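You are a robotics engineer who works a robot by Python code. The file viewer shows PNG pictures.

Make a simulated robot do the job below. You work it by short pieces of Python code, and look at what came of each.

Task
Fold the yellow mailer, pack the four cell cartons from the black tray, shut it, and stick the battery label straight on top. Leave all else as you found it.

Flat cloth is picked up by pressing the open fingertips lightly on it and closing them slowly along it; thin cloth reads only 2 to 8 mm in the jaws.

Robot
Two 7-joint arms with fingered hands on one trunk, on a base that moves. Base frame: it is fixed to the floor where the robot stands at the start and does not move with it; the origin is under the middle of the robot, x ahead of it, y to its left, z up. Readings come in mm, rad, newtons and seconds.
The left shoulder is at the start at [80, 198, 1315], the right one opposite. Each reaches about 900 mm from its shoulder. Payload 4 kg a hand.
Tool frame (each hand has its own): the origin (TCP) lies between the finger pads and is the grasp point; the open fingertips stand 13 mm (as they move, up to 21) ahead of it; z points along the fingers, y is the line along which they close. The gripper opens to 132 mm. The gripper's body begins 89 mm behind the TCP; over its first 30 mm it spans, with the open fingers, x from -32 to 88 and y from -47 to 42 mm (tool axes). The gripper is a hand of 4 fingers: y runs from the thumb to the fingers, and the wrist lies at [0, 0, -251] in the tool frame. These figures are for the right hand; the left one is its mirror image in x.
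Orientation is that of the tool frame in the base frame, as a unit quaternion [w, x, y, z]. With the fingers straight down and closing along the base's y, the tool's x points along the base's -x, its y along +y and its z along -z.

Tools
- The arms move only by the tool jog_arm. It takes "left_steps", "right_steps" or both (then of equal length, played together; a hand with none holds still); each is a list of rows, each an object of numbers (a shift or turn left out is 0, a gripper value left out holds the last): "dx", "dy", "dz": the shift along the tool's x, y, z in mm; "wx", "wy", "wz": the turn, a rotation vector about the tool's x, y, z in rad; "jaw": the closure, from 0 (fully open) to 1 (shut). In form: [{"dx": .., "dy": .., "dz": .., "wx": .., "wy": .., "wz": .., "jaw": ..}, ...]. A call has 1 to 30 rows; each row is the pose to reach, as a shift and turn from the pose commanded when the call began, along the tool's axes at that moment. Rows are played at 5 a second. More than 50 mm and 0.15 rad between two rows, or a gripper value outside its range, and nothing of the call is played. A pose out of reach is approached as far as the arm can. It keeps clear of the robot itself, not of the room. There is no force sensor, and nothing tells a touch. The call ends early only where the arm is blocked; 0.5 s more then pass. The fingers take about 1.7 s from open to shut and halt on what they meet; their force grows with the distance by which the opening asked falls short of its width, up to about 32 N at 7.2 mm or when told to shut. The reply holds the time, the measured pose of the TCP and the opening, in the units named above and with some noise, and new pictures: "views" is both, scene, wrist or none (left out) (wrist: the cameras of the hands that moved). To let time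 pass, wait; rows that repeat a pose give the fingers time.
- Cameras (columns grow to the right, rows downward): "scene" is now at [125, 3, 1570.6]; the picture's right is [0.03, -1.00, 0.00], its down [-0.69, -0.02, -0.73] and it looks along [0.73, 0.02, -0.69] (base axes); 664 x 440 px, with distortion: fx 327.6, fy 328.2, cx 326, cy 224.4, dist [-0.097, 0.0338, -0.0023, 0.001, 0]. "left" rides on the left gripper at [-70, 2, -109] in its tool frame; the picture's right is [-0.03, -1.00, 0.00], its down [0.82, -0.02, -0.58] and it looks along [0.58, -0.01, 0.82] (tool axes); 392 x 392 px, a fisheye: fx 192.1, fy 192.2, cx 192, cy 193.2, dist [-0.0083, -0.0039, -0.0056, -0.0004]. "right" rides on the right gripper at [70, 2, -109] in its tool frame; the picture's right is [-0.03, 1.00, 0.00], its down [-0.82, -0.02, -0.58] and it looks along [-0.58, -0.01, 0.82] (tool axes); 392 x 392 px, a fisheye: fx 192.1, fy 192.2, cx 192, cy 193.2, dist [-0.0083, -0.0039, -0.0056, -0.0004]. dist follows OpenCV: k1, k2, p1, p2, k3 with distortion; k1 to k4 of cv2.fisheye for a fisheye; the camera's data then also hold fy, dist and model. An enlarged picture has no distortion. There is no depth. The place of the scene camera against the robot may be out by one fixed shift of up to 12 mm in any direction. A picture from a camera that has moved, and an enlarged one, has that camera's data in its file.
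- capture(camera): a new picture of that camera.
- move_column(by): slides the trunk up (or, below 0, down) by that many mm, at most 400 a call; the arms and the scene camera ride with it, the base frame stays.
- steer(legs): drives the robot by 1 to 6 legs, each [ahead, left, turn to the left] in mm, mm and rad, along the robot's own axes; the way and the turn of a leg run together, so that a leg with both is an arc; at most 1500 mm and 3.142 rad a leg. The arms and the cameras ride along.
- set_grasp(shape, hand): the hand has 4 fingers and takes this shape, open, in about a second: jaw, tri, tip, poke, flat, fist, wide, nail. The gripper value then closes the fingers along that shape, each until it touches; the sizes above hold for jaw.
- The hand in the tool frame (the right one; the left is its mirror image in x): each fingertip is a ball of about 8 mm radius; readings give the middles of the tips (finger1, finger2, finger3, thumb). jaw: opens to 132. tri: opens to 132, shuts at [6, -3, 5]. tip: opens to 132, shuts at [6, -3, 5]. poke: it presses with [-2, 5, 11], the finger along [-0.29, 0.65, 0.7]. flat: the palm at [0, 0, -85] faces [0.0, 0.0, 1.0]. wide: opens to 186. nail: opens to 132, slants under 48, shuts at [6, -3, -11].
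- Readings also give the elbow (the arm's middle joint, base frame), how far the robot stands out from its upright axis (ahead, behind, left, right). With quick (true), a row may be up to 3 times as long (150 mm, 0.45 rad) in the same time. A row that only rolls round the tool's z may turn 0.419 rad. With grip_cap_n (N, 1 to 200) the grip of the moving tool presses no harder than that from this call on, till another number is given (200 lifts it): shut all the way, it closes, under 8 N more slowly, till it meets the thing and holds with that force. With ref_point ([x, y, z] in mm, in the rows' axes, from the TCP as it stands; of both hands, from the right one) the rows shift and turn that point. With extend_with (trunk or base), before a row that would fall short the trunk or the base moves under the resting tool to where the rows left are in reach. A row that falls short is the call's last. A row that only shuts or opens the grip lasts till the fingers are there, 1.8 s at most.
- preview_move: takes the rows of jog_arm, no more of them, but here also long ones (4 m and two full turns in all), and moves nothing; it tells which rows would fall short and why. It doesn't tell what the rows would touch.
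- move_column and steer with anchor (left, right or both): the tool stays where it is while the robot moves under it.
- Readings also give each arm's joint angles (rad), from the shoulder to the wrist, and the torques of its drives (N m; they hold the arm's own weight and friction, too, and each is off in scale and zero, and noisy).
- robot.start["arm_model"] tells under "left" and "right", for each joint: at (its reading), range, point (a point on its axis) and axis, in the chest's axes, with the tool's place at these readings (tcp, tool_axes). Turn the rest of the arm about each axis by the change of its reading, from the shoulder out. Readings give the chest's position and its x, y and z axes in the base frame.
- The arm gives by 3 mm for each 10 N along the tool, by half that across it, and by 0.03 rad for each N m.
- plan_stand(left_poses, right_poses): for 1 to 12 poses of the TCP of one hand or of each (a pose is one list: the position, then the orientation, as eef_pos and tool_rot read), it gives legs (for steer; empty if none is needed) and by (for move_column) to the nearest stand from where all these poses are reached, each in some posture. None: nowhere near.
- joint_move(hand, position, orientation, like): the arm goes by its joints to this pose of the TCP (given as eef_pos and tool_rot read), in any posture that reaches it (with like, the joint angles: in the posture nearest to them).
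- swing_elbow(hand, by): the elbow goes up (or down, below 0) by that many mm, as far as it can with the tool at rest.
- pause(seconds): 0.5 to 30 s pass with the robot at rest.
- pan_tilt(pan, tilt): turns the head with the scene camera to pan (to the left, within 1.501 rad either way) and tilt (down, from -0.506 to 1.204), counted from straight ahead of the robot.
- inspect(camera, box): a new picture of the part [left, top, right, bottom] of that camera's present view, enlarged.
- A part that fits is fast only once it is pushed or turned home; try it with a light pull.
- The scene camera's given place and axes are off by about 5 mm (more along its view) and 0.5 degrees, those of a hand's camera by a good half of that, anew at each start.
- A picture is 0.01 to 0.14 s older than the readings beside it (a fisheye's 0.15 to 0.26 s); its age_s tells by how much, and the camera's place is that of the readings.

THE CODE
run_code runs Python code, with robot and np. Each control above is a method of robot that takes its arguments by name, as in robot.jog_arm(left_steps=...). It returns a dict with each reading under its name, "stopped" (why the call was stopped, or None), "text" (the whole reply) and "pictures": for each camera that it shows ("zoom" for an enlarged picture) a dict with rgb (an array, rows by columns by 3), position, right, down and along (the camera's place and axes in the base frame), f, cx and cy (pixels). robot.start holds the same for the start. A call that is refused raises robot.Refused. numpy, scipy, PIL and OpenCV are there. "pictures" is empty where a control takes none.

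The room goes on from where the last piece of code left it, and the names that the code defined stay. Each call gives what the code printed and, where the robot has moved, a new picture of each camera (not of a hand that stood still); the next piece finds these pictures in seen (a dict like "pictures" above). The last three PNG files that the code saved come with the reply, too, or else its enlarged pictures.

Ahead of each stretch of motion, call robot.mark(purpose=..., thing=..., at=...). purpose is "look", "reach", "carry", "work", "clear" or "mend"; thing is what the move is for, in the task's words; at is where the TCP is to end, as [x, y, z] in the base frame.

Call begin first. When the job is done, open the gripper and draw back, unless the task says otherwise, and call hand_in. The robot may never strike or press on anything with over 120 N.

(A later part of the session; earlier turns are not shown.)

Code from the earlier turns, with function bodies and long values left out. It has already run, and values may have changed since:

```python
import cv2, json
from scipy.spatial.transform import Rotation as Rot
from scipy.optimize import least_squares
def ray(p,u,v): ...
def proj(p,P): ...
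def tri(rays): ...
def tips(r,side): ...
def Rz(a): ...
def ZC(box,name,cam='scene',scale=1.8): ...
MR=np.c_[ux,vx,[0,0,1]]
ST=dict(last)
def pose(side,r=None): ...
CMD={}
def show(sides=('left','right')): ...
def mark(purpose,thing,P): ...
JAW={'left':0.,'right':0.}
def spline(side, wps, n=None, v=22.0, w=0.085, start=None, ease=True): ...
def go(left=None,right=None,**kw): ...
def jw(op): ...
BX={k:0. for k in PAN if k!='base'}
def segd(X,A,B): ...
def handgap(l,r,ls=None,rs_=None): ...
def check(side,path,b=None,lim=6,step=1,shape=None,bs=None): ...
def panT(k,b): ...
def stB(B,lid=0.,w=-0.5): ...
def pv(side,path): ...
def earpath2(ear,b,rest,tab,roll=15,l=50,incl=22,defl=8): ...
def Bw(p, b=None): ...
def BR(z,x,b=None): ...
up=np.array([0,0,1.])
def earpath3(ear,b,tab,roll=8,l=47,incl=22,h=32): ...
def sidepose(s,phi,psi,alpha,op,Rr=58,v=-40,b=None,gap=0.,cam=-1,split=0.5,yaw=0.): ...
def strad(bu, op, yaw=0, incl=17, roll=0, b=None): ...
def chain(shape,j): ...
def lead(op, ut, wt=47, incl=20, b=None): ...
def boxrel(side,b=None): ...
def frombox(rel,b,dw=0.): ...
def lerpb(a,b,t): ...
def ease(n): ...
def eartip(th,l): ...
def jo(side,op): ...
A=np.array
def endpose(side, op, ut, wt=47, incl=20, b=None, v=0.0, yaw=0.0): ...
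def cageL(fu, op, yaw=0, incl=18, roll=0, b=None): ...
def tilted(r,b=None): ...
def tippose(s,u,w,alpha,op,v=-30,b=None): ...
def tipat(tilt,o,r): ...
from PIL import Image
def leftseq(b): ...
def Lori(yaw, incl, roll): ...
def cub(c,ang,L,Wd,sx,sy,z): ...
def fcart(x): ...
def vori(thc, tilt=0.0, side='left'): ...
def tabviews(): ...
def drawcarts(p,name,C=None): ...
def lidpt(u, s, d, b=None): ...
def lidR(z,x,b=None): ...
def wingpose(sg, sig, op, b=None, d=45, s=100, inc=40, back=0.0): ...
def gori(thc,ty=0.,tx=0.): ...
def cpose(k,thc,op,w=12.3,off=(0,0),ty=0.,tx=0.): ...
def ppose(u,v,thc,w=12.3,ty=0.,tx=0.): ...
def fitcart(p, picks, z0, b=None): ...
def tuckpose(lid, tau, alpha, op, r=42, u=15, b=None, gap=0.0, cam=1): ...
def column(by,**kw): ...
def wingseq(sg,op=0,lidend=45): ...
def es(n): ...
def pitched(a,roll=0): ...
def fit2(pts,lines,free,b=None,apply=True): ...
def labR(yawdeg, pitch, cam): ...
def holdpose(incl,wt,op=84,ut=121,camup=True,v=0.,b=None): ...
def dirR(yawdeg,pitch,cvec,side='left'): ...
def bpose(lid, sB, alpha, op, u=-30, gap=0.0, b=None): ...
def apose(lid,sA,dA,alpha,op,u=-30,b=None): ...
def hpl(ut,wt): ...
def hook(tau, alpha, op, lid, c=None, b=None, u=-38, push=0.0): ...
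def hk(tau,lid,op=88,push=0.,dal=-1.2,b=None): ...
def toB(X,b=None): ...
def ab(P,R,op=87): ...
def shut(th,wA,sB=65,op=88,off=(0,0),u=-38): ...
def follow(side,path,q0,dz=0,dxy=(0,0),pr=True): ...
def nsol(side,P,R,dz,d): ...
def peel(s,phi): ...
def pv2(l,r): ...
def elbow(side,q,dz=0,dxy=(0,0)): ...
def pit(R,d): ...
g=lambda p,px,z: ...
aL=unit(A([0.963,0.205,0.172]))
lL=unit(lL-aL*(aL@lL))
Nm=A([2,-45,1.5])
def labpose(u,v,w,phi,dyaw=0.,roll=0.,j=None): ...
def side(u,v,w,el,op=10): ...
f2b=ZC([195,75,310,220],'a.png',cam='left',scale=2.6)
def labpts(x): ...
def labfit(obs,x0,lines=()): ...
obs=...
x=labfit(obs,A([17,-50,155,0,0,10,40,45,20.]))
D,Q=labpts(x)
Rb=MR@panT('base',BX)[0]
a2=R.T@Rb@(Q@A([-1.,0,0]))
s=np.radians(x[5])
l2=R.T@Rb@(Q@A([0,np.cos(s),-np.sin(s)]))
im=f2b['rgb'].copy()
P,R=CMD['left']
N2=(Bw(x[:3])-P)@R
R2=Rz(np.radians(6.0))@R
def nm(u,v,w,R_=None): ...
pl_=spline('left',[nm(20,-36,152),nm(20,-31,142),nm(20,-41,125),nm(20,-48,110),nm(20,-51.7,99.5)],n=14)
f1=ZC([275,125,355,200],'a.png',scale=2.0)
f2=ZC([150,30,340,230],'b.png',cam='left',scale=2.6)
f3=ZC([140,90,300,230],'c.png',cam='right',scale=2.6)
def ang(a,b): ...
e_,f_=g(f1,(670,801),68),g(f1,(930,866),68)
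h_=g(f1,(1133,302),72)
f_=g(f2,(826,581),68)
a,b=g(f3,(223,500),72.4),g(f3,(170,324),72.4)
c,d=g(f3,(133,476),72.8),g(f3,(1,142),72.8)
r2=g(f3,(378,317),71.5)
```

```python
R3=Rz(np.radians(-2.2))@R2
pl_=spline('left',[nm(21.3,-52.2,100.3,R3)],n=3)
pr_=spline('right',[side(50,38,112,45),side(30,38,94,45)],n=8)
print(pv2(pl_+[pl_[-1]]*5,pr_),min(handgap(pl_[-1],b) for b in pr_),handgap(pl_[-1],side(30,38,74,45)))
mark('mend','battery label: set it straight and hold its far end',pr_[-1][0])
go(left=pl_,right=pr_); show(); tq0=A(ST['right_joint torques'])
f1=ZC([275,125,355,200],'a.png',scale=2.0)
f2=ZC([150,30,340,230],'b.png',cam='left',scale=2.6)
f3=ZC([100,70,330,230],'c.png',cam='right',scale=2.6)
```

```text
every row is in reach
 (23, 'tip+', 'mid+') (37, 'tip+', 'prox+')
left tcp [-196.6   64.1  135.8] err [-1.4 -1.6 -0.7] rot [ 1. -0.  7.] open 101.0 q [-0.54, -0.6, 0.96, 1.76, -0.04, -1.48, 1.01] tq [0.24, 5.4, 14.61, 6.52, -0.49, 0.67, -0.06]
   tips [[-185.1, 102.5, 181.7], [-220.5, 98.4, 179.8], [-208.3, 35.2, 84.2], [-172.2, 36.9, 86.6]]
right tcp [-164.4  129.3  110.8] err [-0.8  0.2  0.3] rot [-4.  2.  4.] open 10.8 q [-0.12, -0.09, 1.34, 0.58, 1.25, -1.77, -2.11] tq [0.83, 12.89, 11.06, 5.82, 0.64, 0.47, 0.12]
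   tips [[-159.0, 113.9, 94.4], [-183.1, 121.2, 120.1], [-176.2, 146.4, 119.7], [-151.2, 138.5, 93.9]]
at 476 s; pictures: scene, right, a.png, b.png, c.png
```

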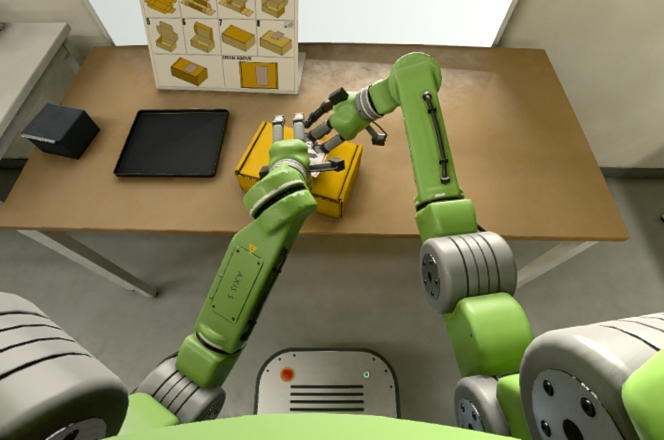

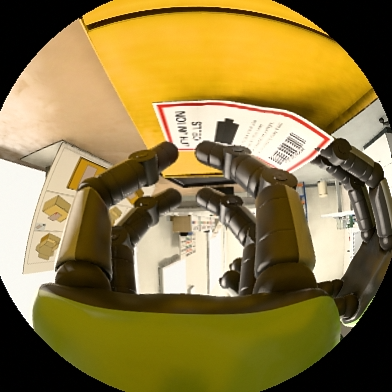

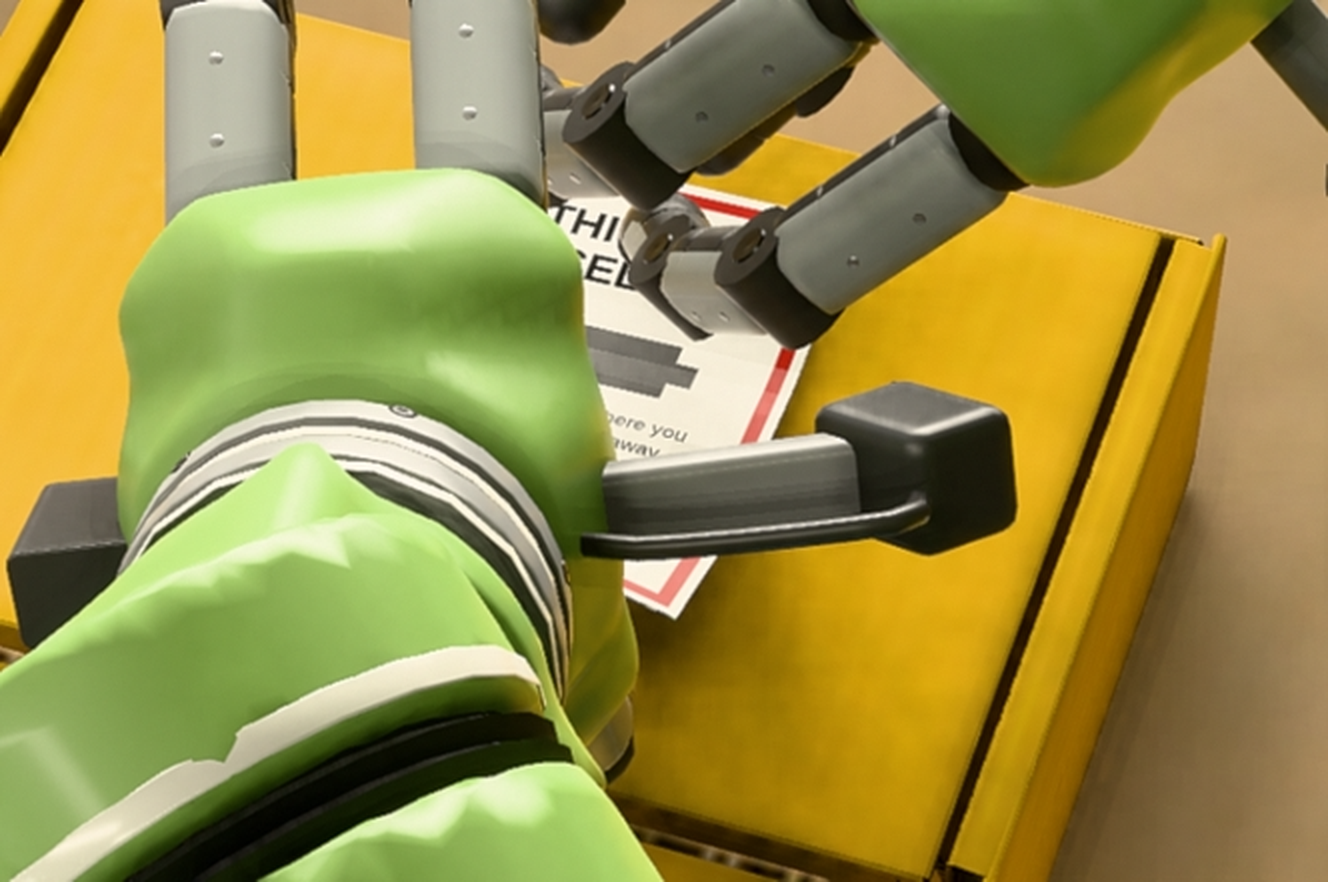

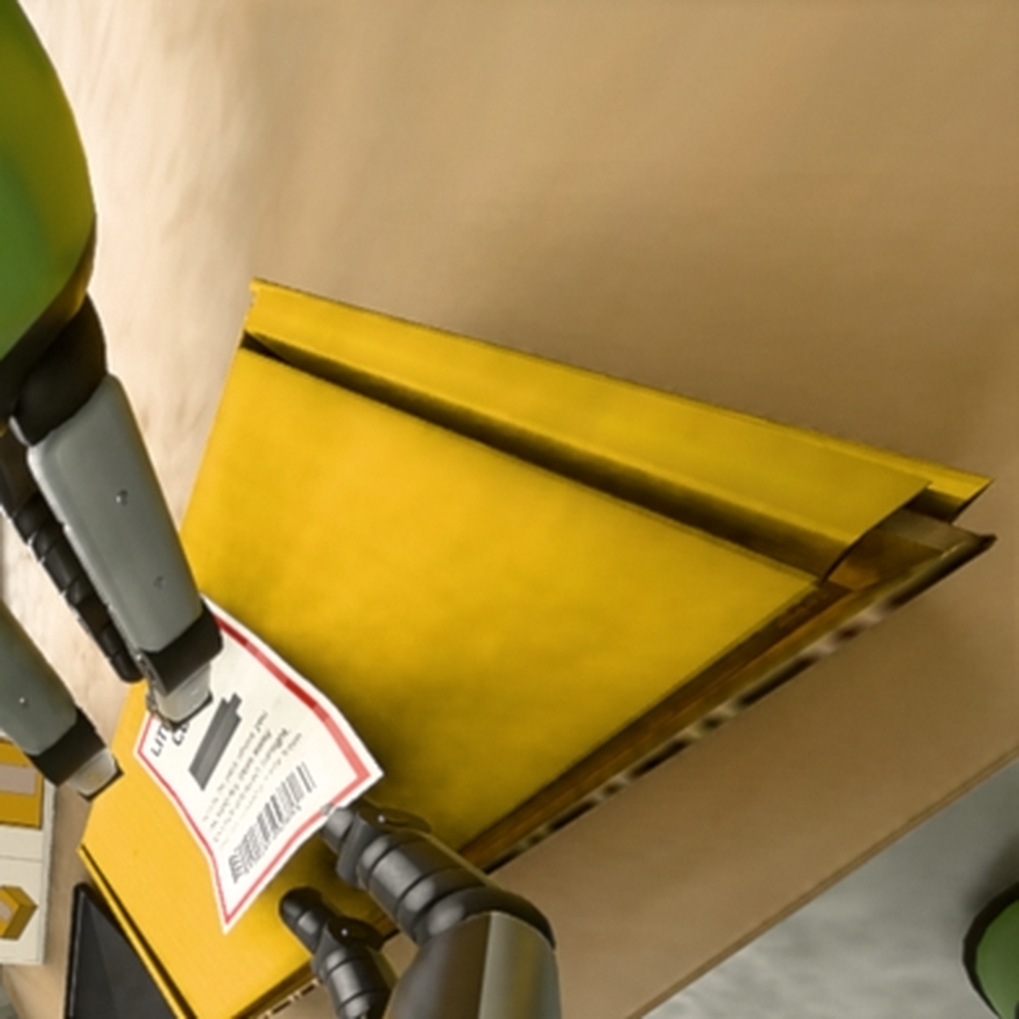

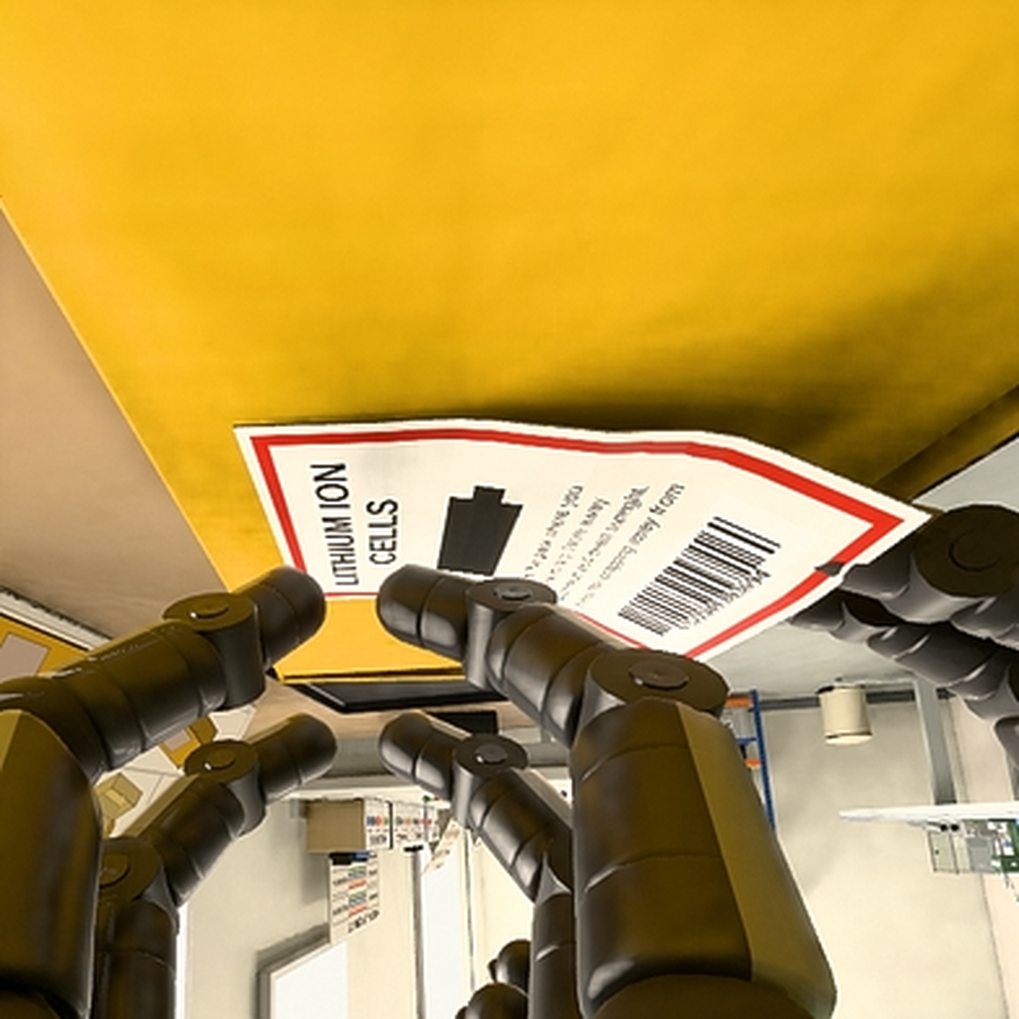

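```python
a,b=g(f3,(294,569),72.4),g(f3,(234,426),72.4); c,d=g(f3,(226,590),72.8),g(f3,(1,205),72.8)
print('right label far',a,b,ang(a,b),'lid back',c,d,ang(c,d))
a=g(f2,(135,757),72.4); c,d=g(f2,(81,843),72.8),g(f2,(240,347),72.8); print('left FL',a,'lid back',c,d,ang(c,d),g(f2,(817,579),68))
print('scene',g(f1,(690,184),72.4),g(f1,(770,203),72.4),g(f1,(808,352),72),g(f1,(1158,238),72.8),g(f1,(932,876),68),g(f1,(300,10),72.8))
for k,rl in [('NR',[(f1,674,620),(f2,383,773),(f3,935,513)]),('NL',[(f2,225,933),(f3,680,668)])]:
    X,e=tri([ray(*r) for r in rl]); print(k,'box',toB(X).round(1),e)
f4=ZC([140,90,200,150],'a.png',cam='right',scale=2.2)
```

```text
right label far [-3.1 53.4 72.4] [53.4 55.9 72.4] 2.53 lid back [-14.6  74.4  72.8] [90.4 72.6 72.8] -0.98
left FL [-22.1  56.5  72.4] lid back [-112.8   79.8   72.8] [113.6  72.6  72.8] -1.82 [110.9 -77.7  68. ]
scene [20.9 56.8 72.4] [37.1 57.  72.4] [54.9 25.1 72. ] [110.7  70.7  72.8] [109.6 -75.9  68. ] [-66.8  75.5  72.8]
NR box [ 57.  -55.3  94.4] [1.2, 1.0, 0.4]
NL box [-17.6 -53.2  98.8] [0.2, 0.2]
at 476 s; pictures: a.png
```

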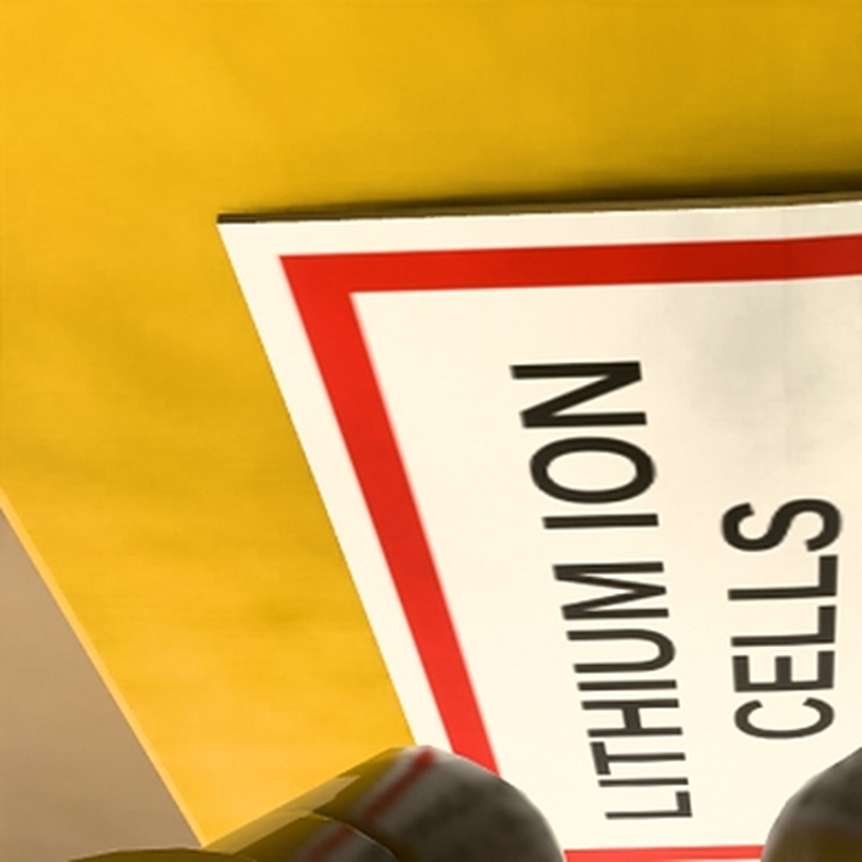

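```python
BX['yaw']-=1.25; BX['v']-=0.7
pr_=spline('right',[side(62,40,96,45),side(84,40,90,45),side(85,40,76.5,45)],n=8)
P,R=CMD['left']; nmid=toB(P+R@N2); print(nmid.round(1))
pl_=spline('left',[nm(nmid[0],-50.3,109,R3),nm(nmid[0],-45.5,119,R3)],n=6)
mark('mend','yellow mailer: hold it down beside the label',pr_[-1][0])
go(right=pr_); show(('right',)); print(A(ST['right_joint torques'])-tq0, toB(tips(ST,'right')).round(1).tolist())
tl0=A(ST['left_joint torques'])
mark('mend','battery label: peel its far end up again',pl_[-1][0])
go(left=pl_); show(); print(A(ST['left_joint torques'])-tl0)
f1=ZC([275,125,355,200],'a.png',scale=2.0)
f2=ZC([170,50,320,230],'b.png',cam='left',scale=2.6)
f3=ZC([130,80,310,230],'c.png',cam='right',scale=2.6)
```

```text
[ 22.2 -51.1 100.3]
right tcp [-109.5  113.3   97.7] err [0.5 0.5 4.7] rot [8. 2. 3.] open 11.4 q [-0.0, -0.23, 1.39, 0.66, 1.31, -1.83, -2.16] tq [0.59, 6.89, 6.28, 2.33, -0.97, -0.75, 0.13]
   tips [[-104.4, 98.0, 81.2], [-128.3, 105.6, 106.9], [-120.9, 130.6, 106.8], [-96.8, 123.0, 81.7]]
[-0.2 -6.  -4.8 -3.5 -1.6 -1.2  0. ] [[85.8, 27.5, 81.2], [60.7, 27.5, 106.9], [60.2, 53.6, 106.8], [85.5, 53.6, 81.7]]
left tcp [-196.3   71.2  154.5] err [-2.8  0.2 -0.7] rot [2. 2. 5.] open 101.0 q [-0.52, -0.58, 1.0, 1.75, -0.01, -1.54, 1.0] tq [-0.7, 5.42, 15.14, 6.26, -0.39, 0.71, 0.03]
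   tips [[-184.6, 109.5, 200.4], [-220.0, 105.5, 198.6], [-208.2, 42.4, 102.9], [-171.9, 45.6, 105.0]]
right tcp [-110.4  115.    97.1] err [-0.4  2.1  4.1] rot [12.  1.  4.] open 9.1 q [-0.0, -0.23, 1.39, 0.66, 1.31, -1.83, -2.16] tq [1.18, 6.15, 4.94, 1.91, -1.33, -0.85, 0.15]
   tips [[-105.3, 99.7, 80.5], [-129.2, 107.1, 106.2], [-121.8, 132.2, 106.2], [-98.3, 123.3, 80.4]]
[-1.3 -0.9  0.9  0.3 -0.  -0.1  0.1]
at 480 s; pictures: scene, right, left, a.png, b.png, c.png
```

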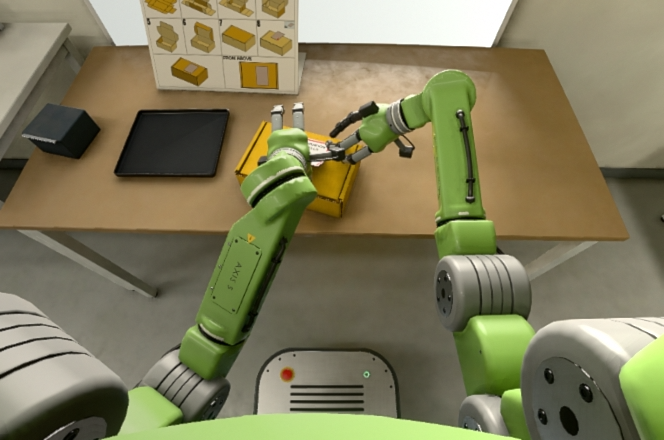

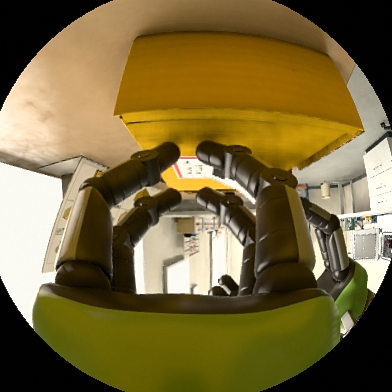

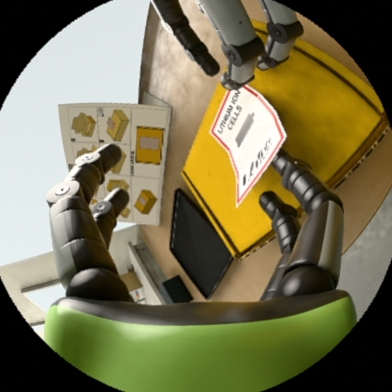

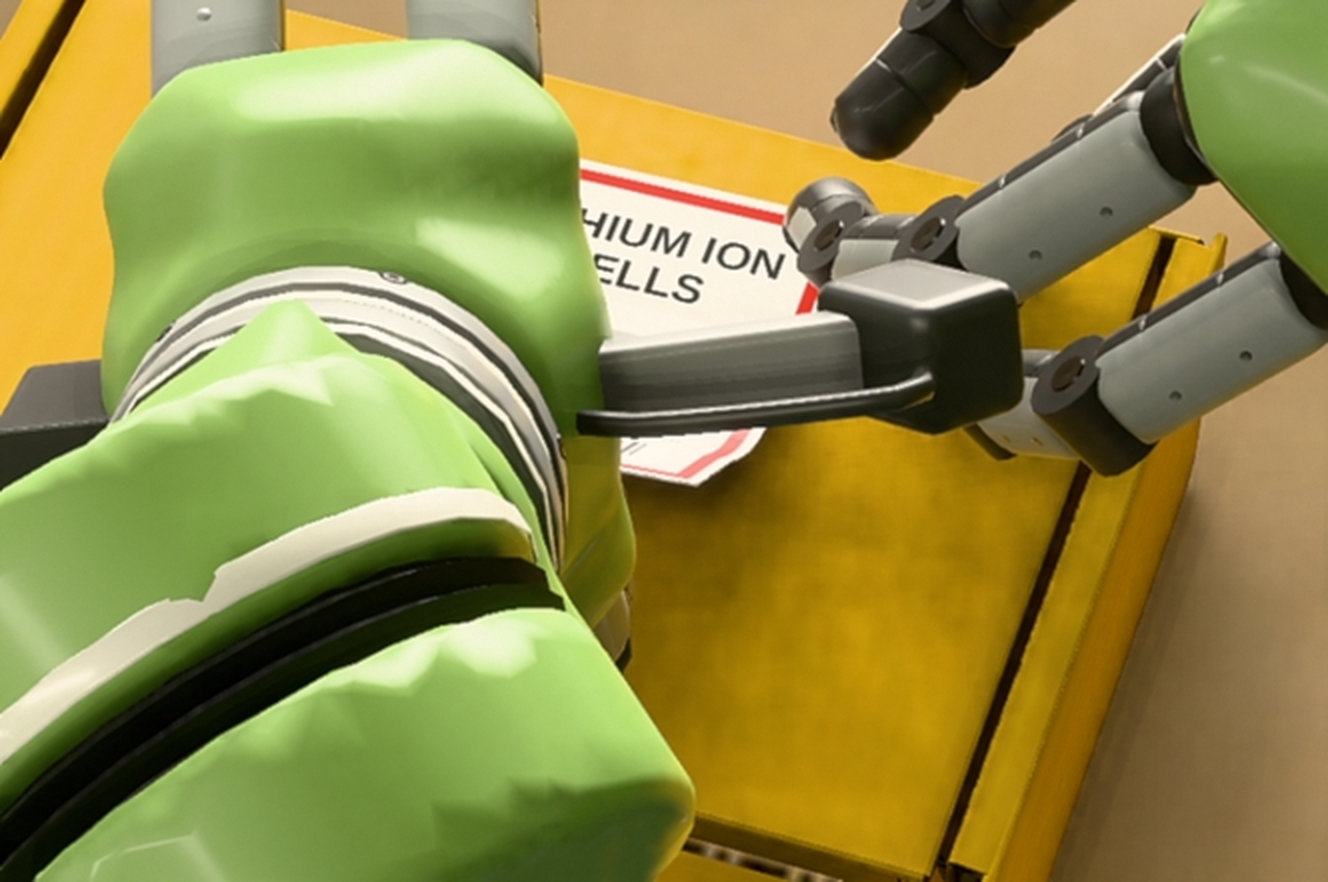

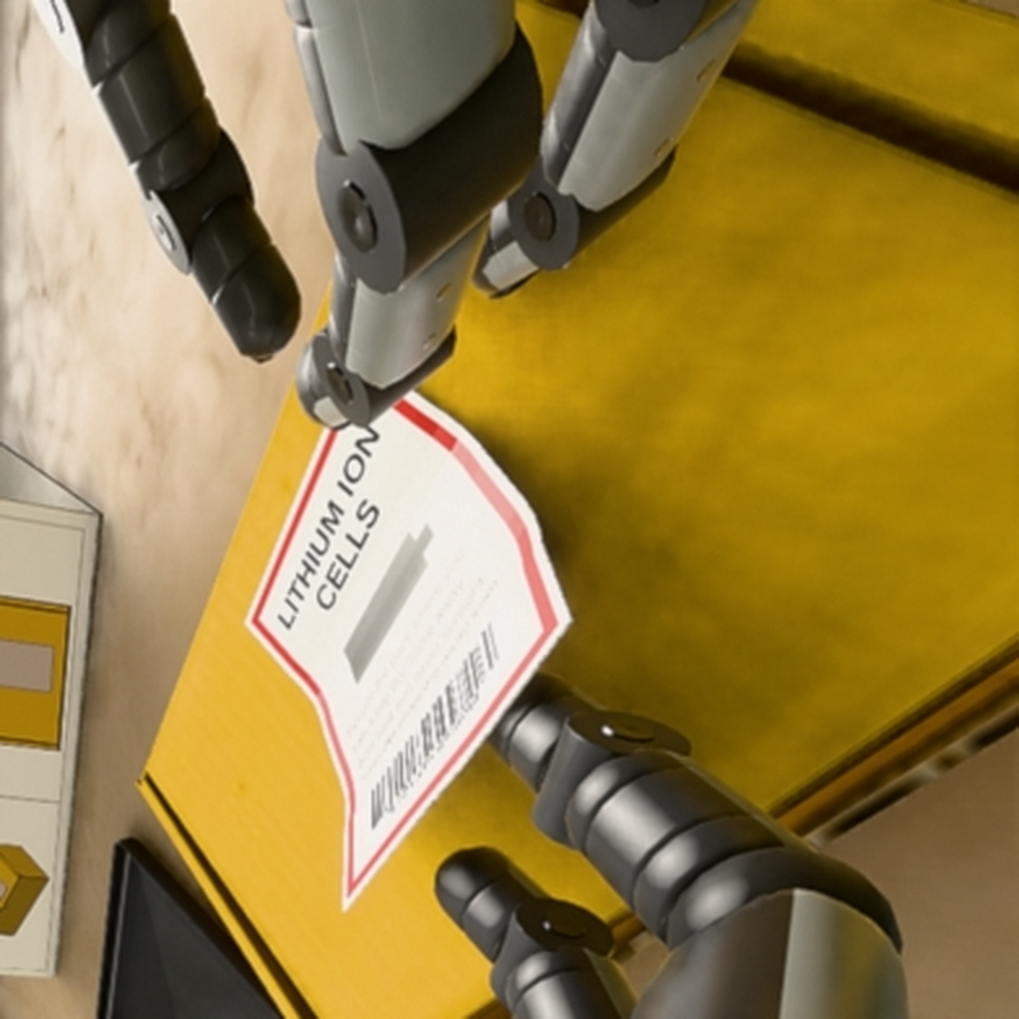

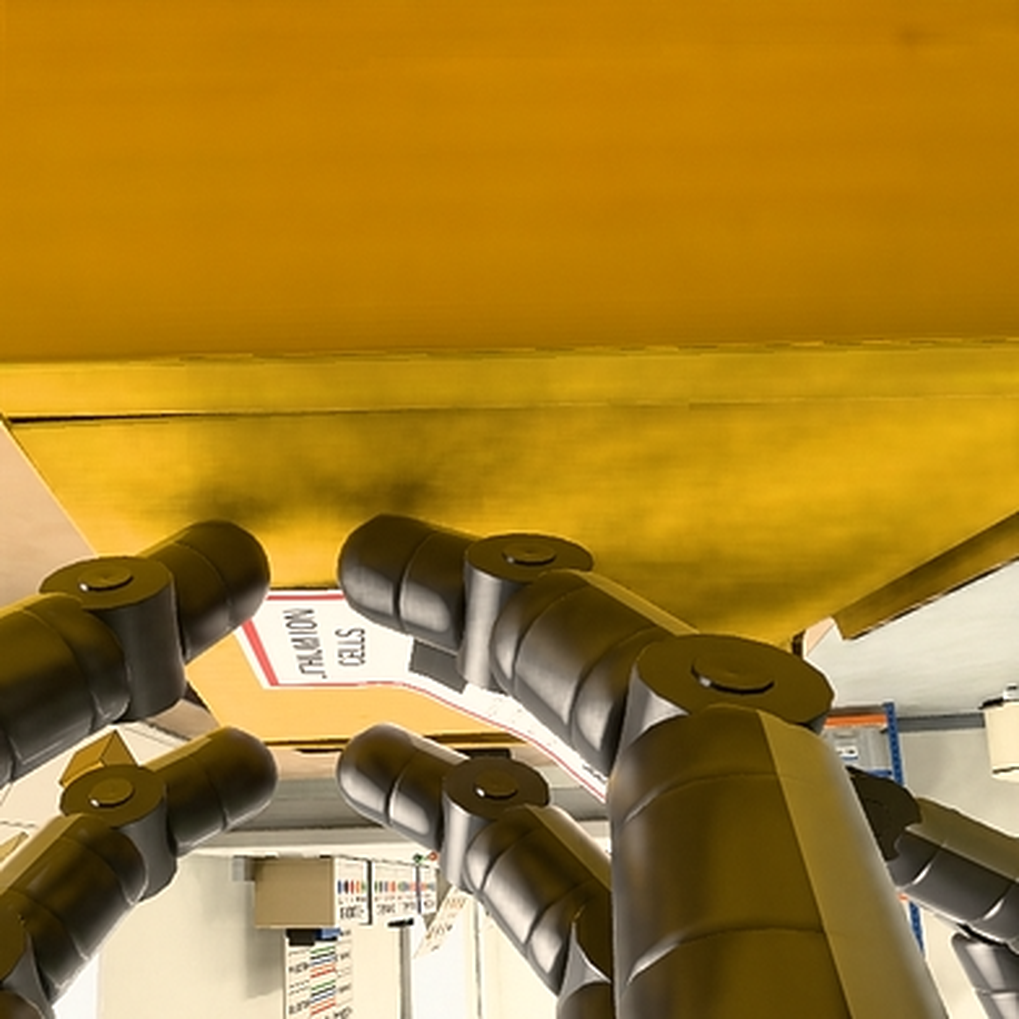

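```python
def lidmap(p,u0,u1,v0,v1,res=0.1,dw=0.):
    uu,vv=np.meshgrid(np.arange(u0,u1,res),np.arange(v1,v0,-res)); ww=70.4+dw+vv*(4.8/149.)
    q=proj(p,Bw(np.c_[uu.ravel(),vv.ravel(),ww.ravel()])).reshape(*uu.shape,2).astype(np.float32)
    return cv2.remap(np.ascontiguousarray(p['rgb']),q[...,0],q[...,1],cv2.INTER_CUBIC)
def edge(p,ur,vr,ch,sgn,dw=0.,res=0.1,horiz=True):
    # straight edge in the lid's plane: strongest step of one colour across the strip
    im=lidmap(p,*ur,*vr,res,dw).astype(float); im=im@A(ch,float)
    if not horiz: im=im.T
    im=cv2.GaussianBlur(im,(0,0),sigmaX=10,sigmaY=2); gq=sgn*np.gradient(im,axis=0); gq[:4]=gq[-4:]=0
    k=gq.argmax(0); t=np.arange(len(k)); ok=np.ones(len(k),bool)
    for _ in range(4): c=np.polyfit(t[ok],k[ok],1); r=k-np.polyval(c,t); ok=np.abs(r)<max(1.5,2*r[ok].std())
    m=np.polyval(c,t.mean())*res
    return (round(float(-np.degrees(np.arctan(c[0]))),2),round(vr[1]-m,1),round(r[ok].std()*res,2)) if horiz else (round(float(np.degrees(np.arctan(c[0]))),2),round(ur[0]+m,1),round(r[ok].std()*res,2))
h1=ZC([195,85,255,145],'a.png',cam='left',scale=2.6); h2=ZC([300,130,345,160],'b.png',scale=1.6)
Image.fromarray(np.vstack([lidmap(h1,-60,90,10,90,0.15),lidmap(h2,-60,90,10,90,0.15)])).save('c.png')
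```

```text
at 480 s; pictures: a.png, b.png, c.png
```

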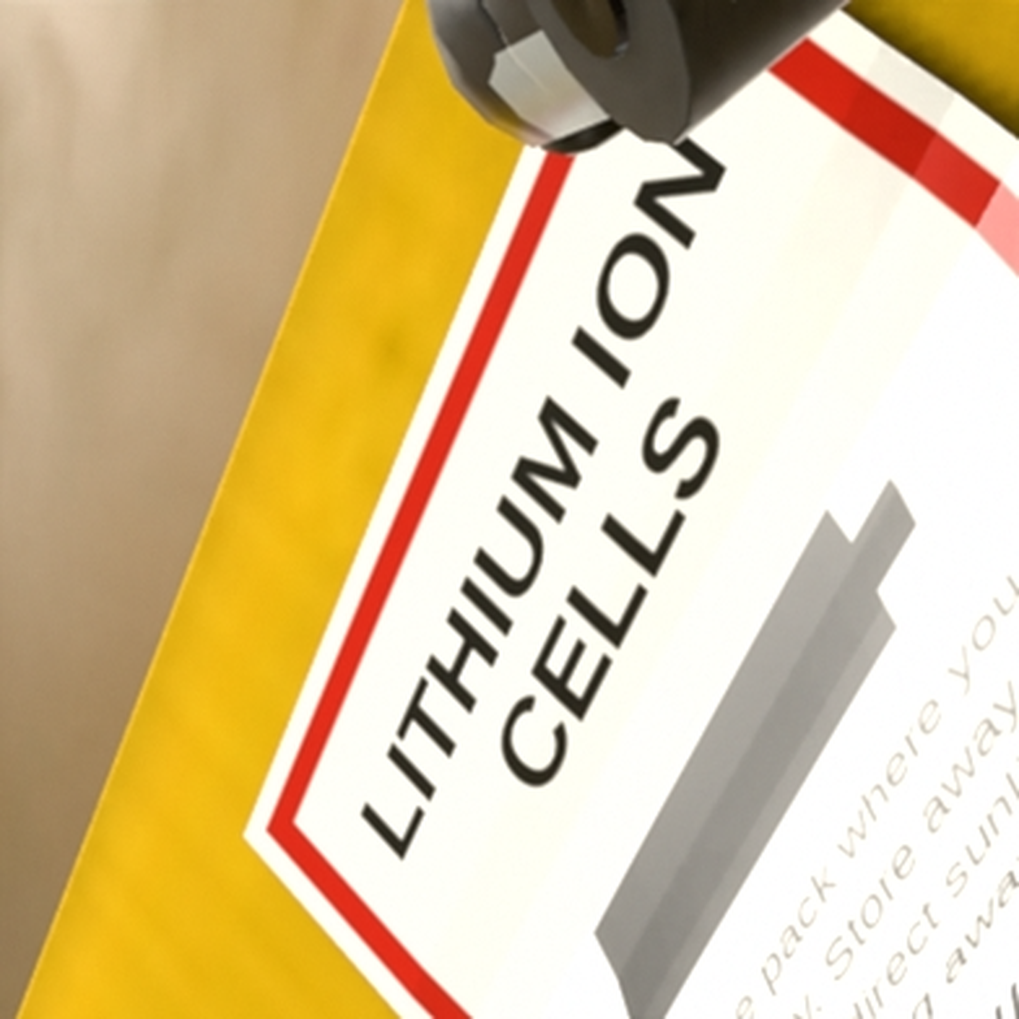

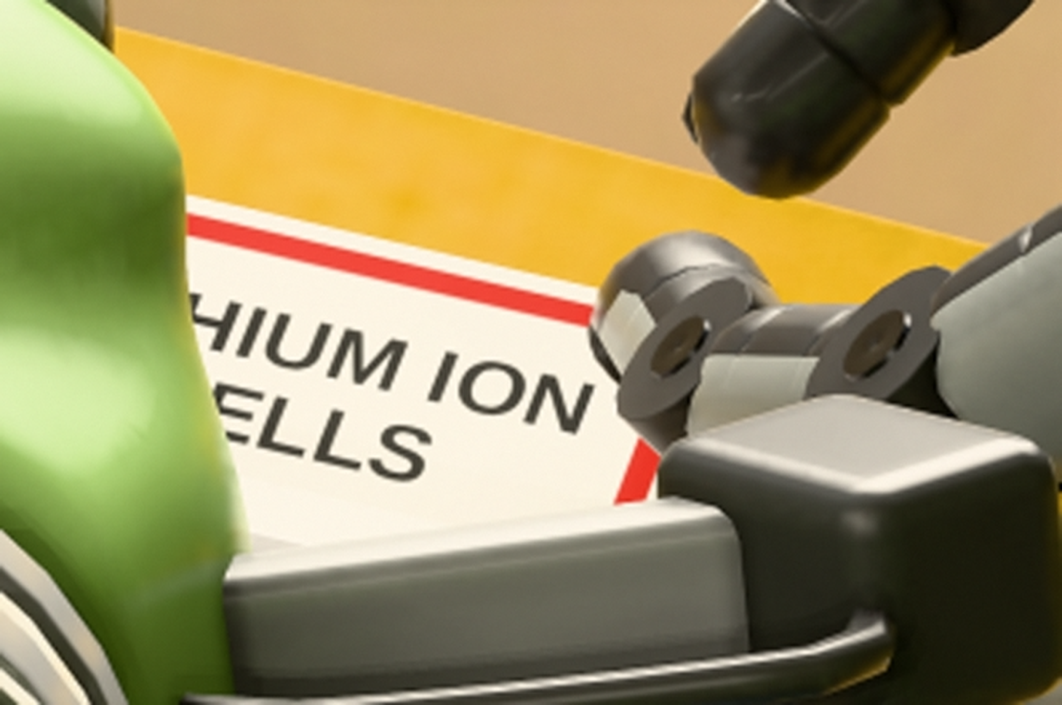

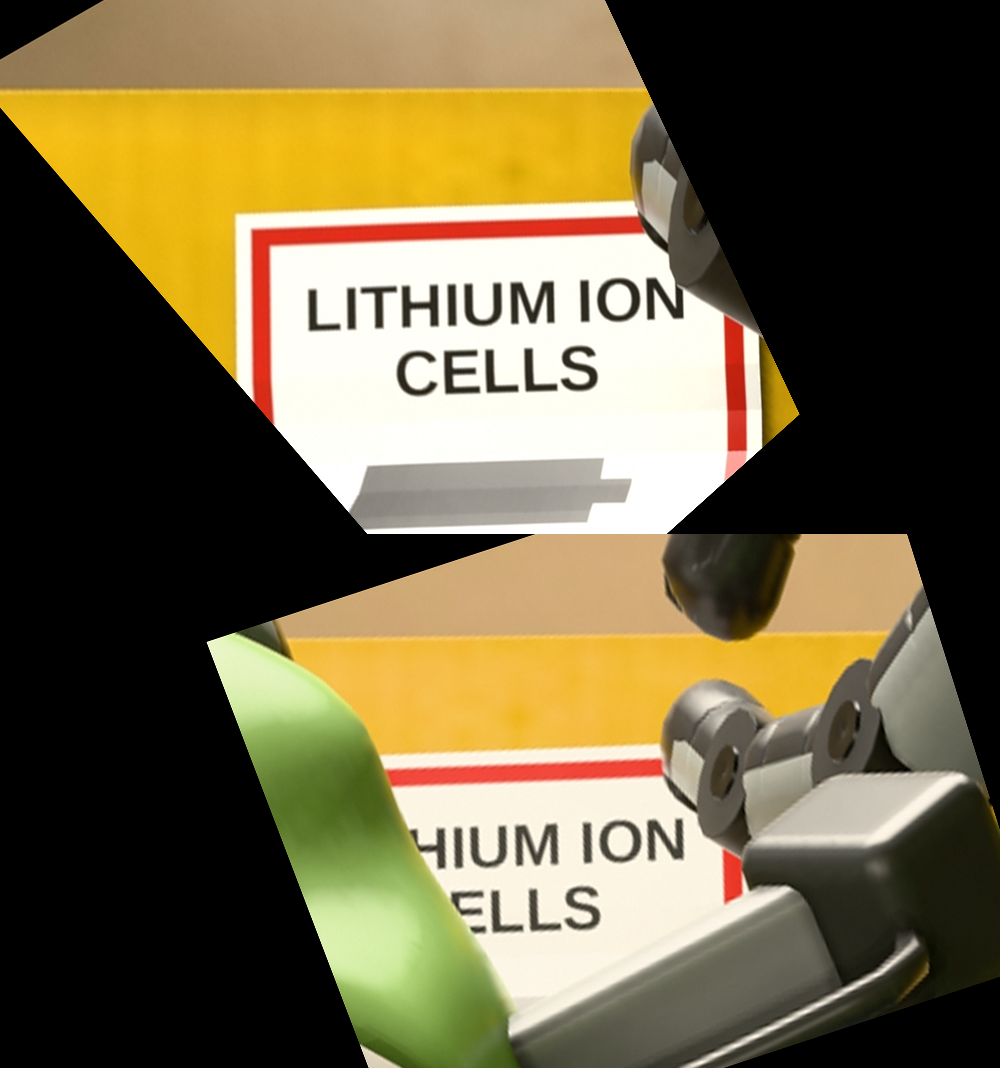

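```python
print('left  lid',edge(h1,(-55,30),(72,81),(0,0,1),-1),'label',edge(h1,(-21,33),(55,63),(0,0,1),1,0.5),'red',edge(h1,(-17,33),(51,55.5),(0,1,0),1,0.5))
print('scene lid',edge(h2,(-12,38),(71,79),(0,0,1),-1),'label',edge(h2,(-1,37),(54,62),(0,0,1),1,0.5))
f5=ZC([255,135,305,185],'a.png',cam='left',scale=2.2); print(ST['left_fingertips'])
```

```text
left  lid (0.33, np.float64(76.2), np.float64(0.03)) label (1.88, np.float64(58.6), np.float64(0.04)) red (1.86, np.float64(53.7), np.float64(0.04))
scene lid (0.77, np.float64(74.3), np.float64(0.03)) label (2.2, np.float64(57.3), np.float64(0.03))
[[-18.4, 57.8, 5.7], [17.3, 58.0, 4.5], [18.2, -57.2, 5.4], [-18.3, -57.7, 5.8]]
at 480 s; pictures: a.png
```

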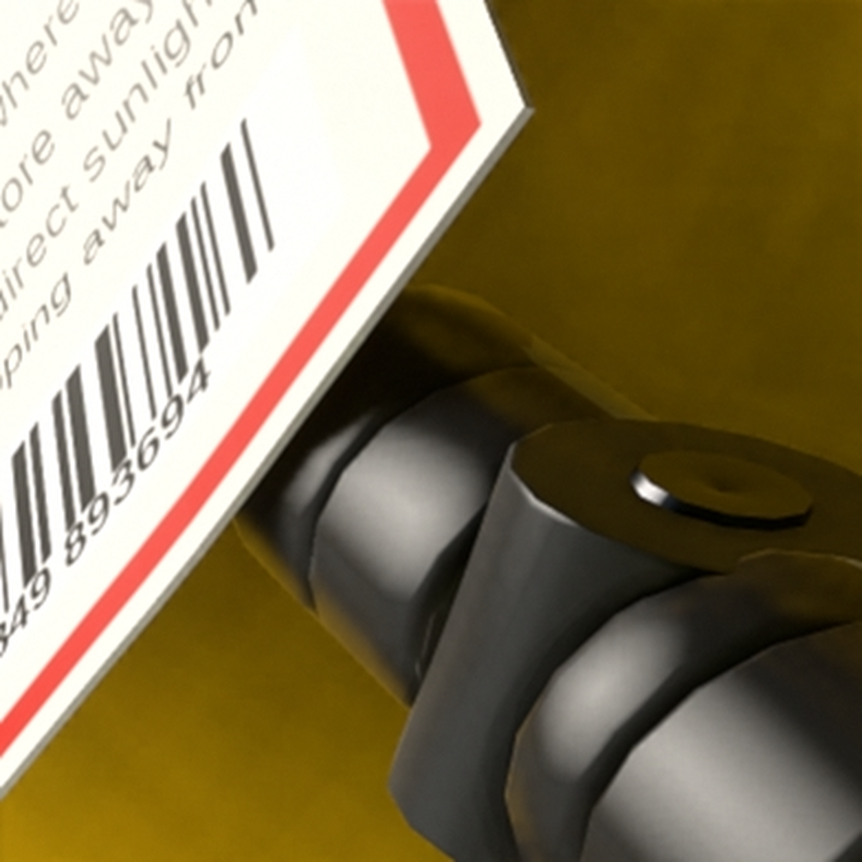

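```python
P,R=CMD['left']; bv=Bw((0,1,0))-Bw((0,0,0)); bu=Bw((1,0,0))-Bw((0,0,0))
pl_=spline('left',[(P-bv*20-up*4,R,None),(P-bv*48-up*2,R,None)],n=7)
mark('clear','battery label: draw the thumb out from under it',pl_[-1][0])
go(left=pl_); show()
f1=ZC([275,125,355,205],'a.png',scale=2.0)
f2=ZC([170,30,320,210],'b.png',cam='left',scale=2.6)
f3=ZC([130,80,310,230],'c.png',cam='right',scale=2.6)
```

```text
left tcp [-210.1   24.7  153.1] err [-2.1 -0.5 -0.1] rot [3. 1. 4.] open 101.0 q [-0.57, -0.75, 0.99, 1.91, -0.04, -1.54, 1.04] tq [-0.21, 3.79, 13.42, 6.09, -0.38, 0.67, -0.06]
   tips [[-198.5, 63.0, 199.1], [-233.9, 59.0, 197.2], [-222.0, -4.0, 101.5], [-185.7, -0.8, 103.6]]
right tcp [-109.2  114.3   99.1] err [0.7 1.4 6.1] rot [ 9. -0.  4.] open 9.6 q [-0.0, -0.23, 1.39, 0.66, 1.31, -1.83, -2.16] tq [1.62, 7.0, 5.67, 1.71, -1.41, -0.64, 0.17]
   tips [[-104.1, 99.0, 82.6], [-128.1, 106.5, 108.2], [-120.6, 131.5, 108.2], [-95.9, 123.9, 81.7]]
at 483 s; pictures: scene, left, a.png, b.png, c.png
```

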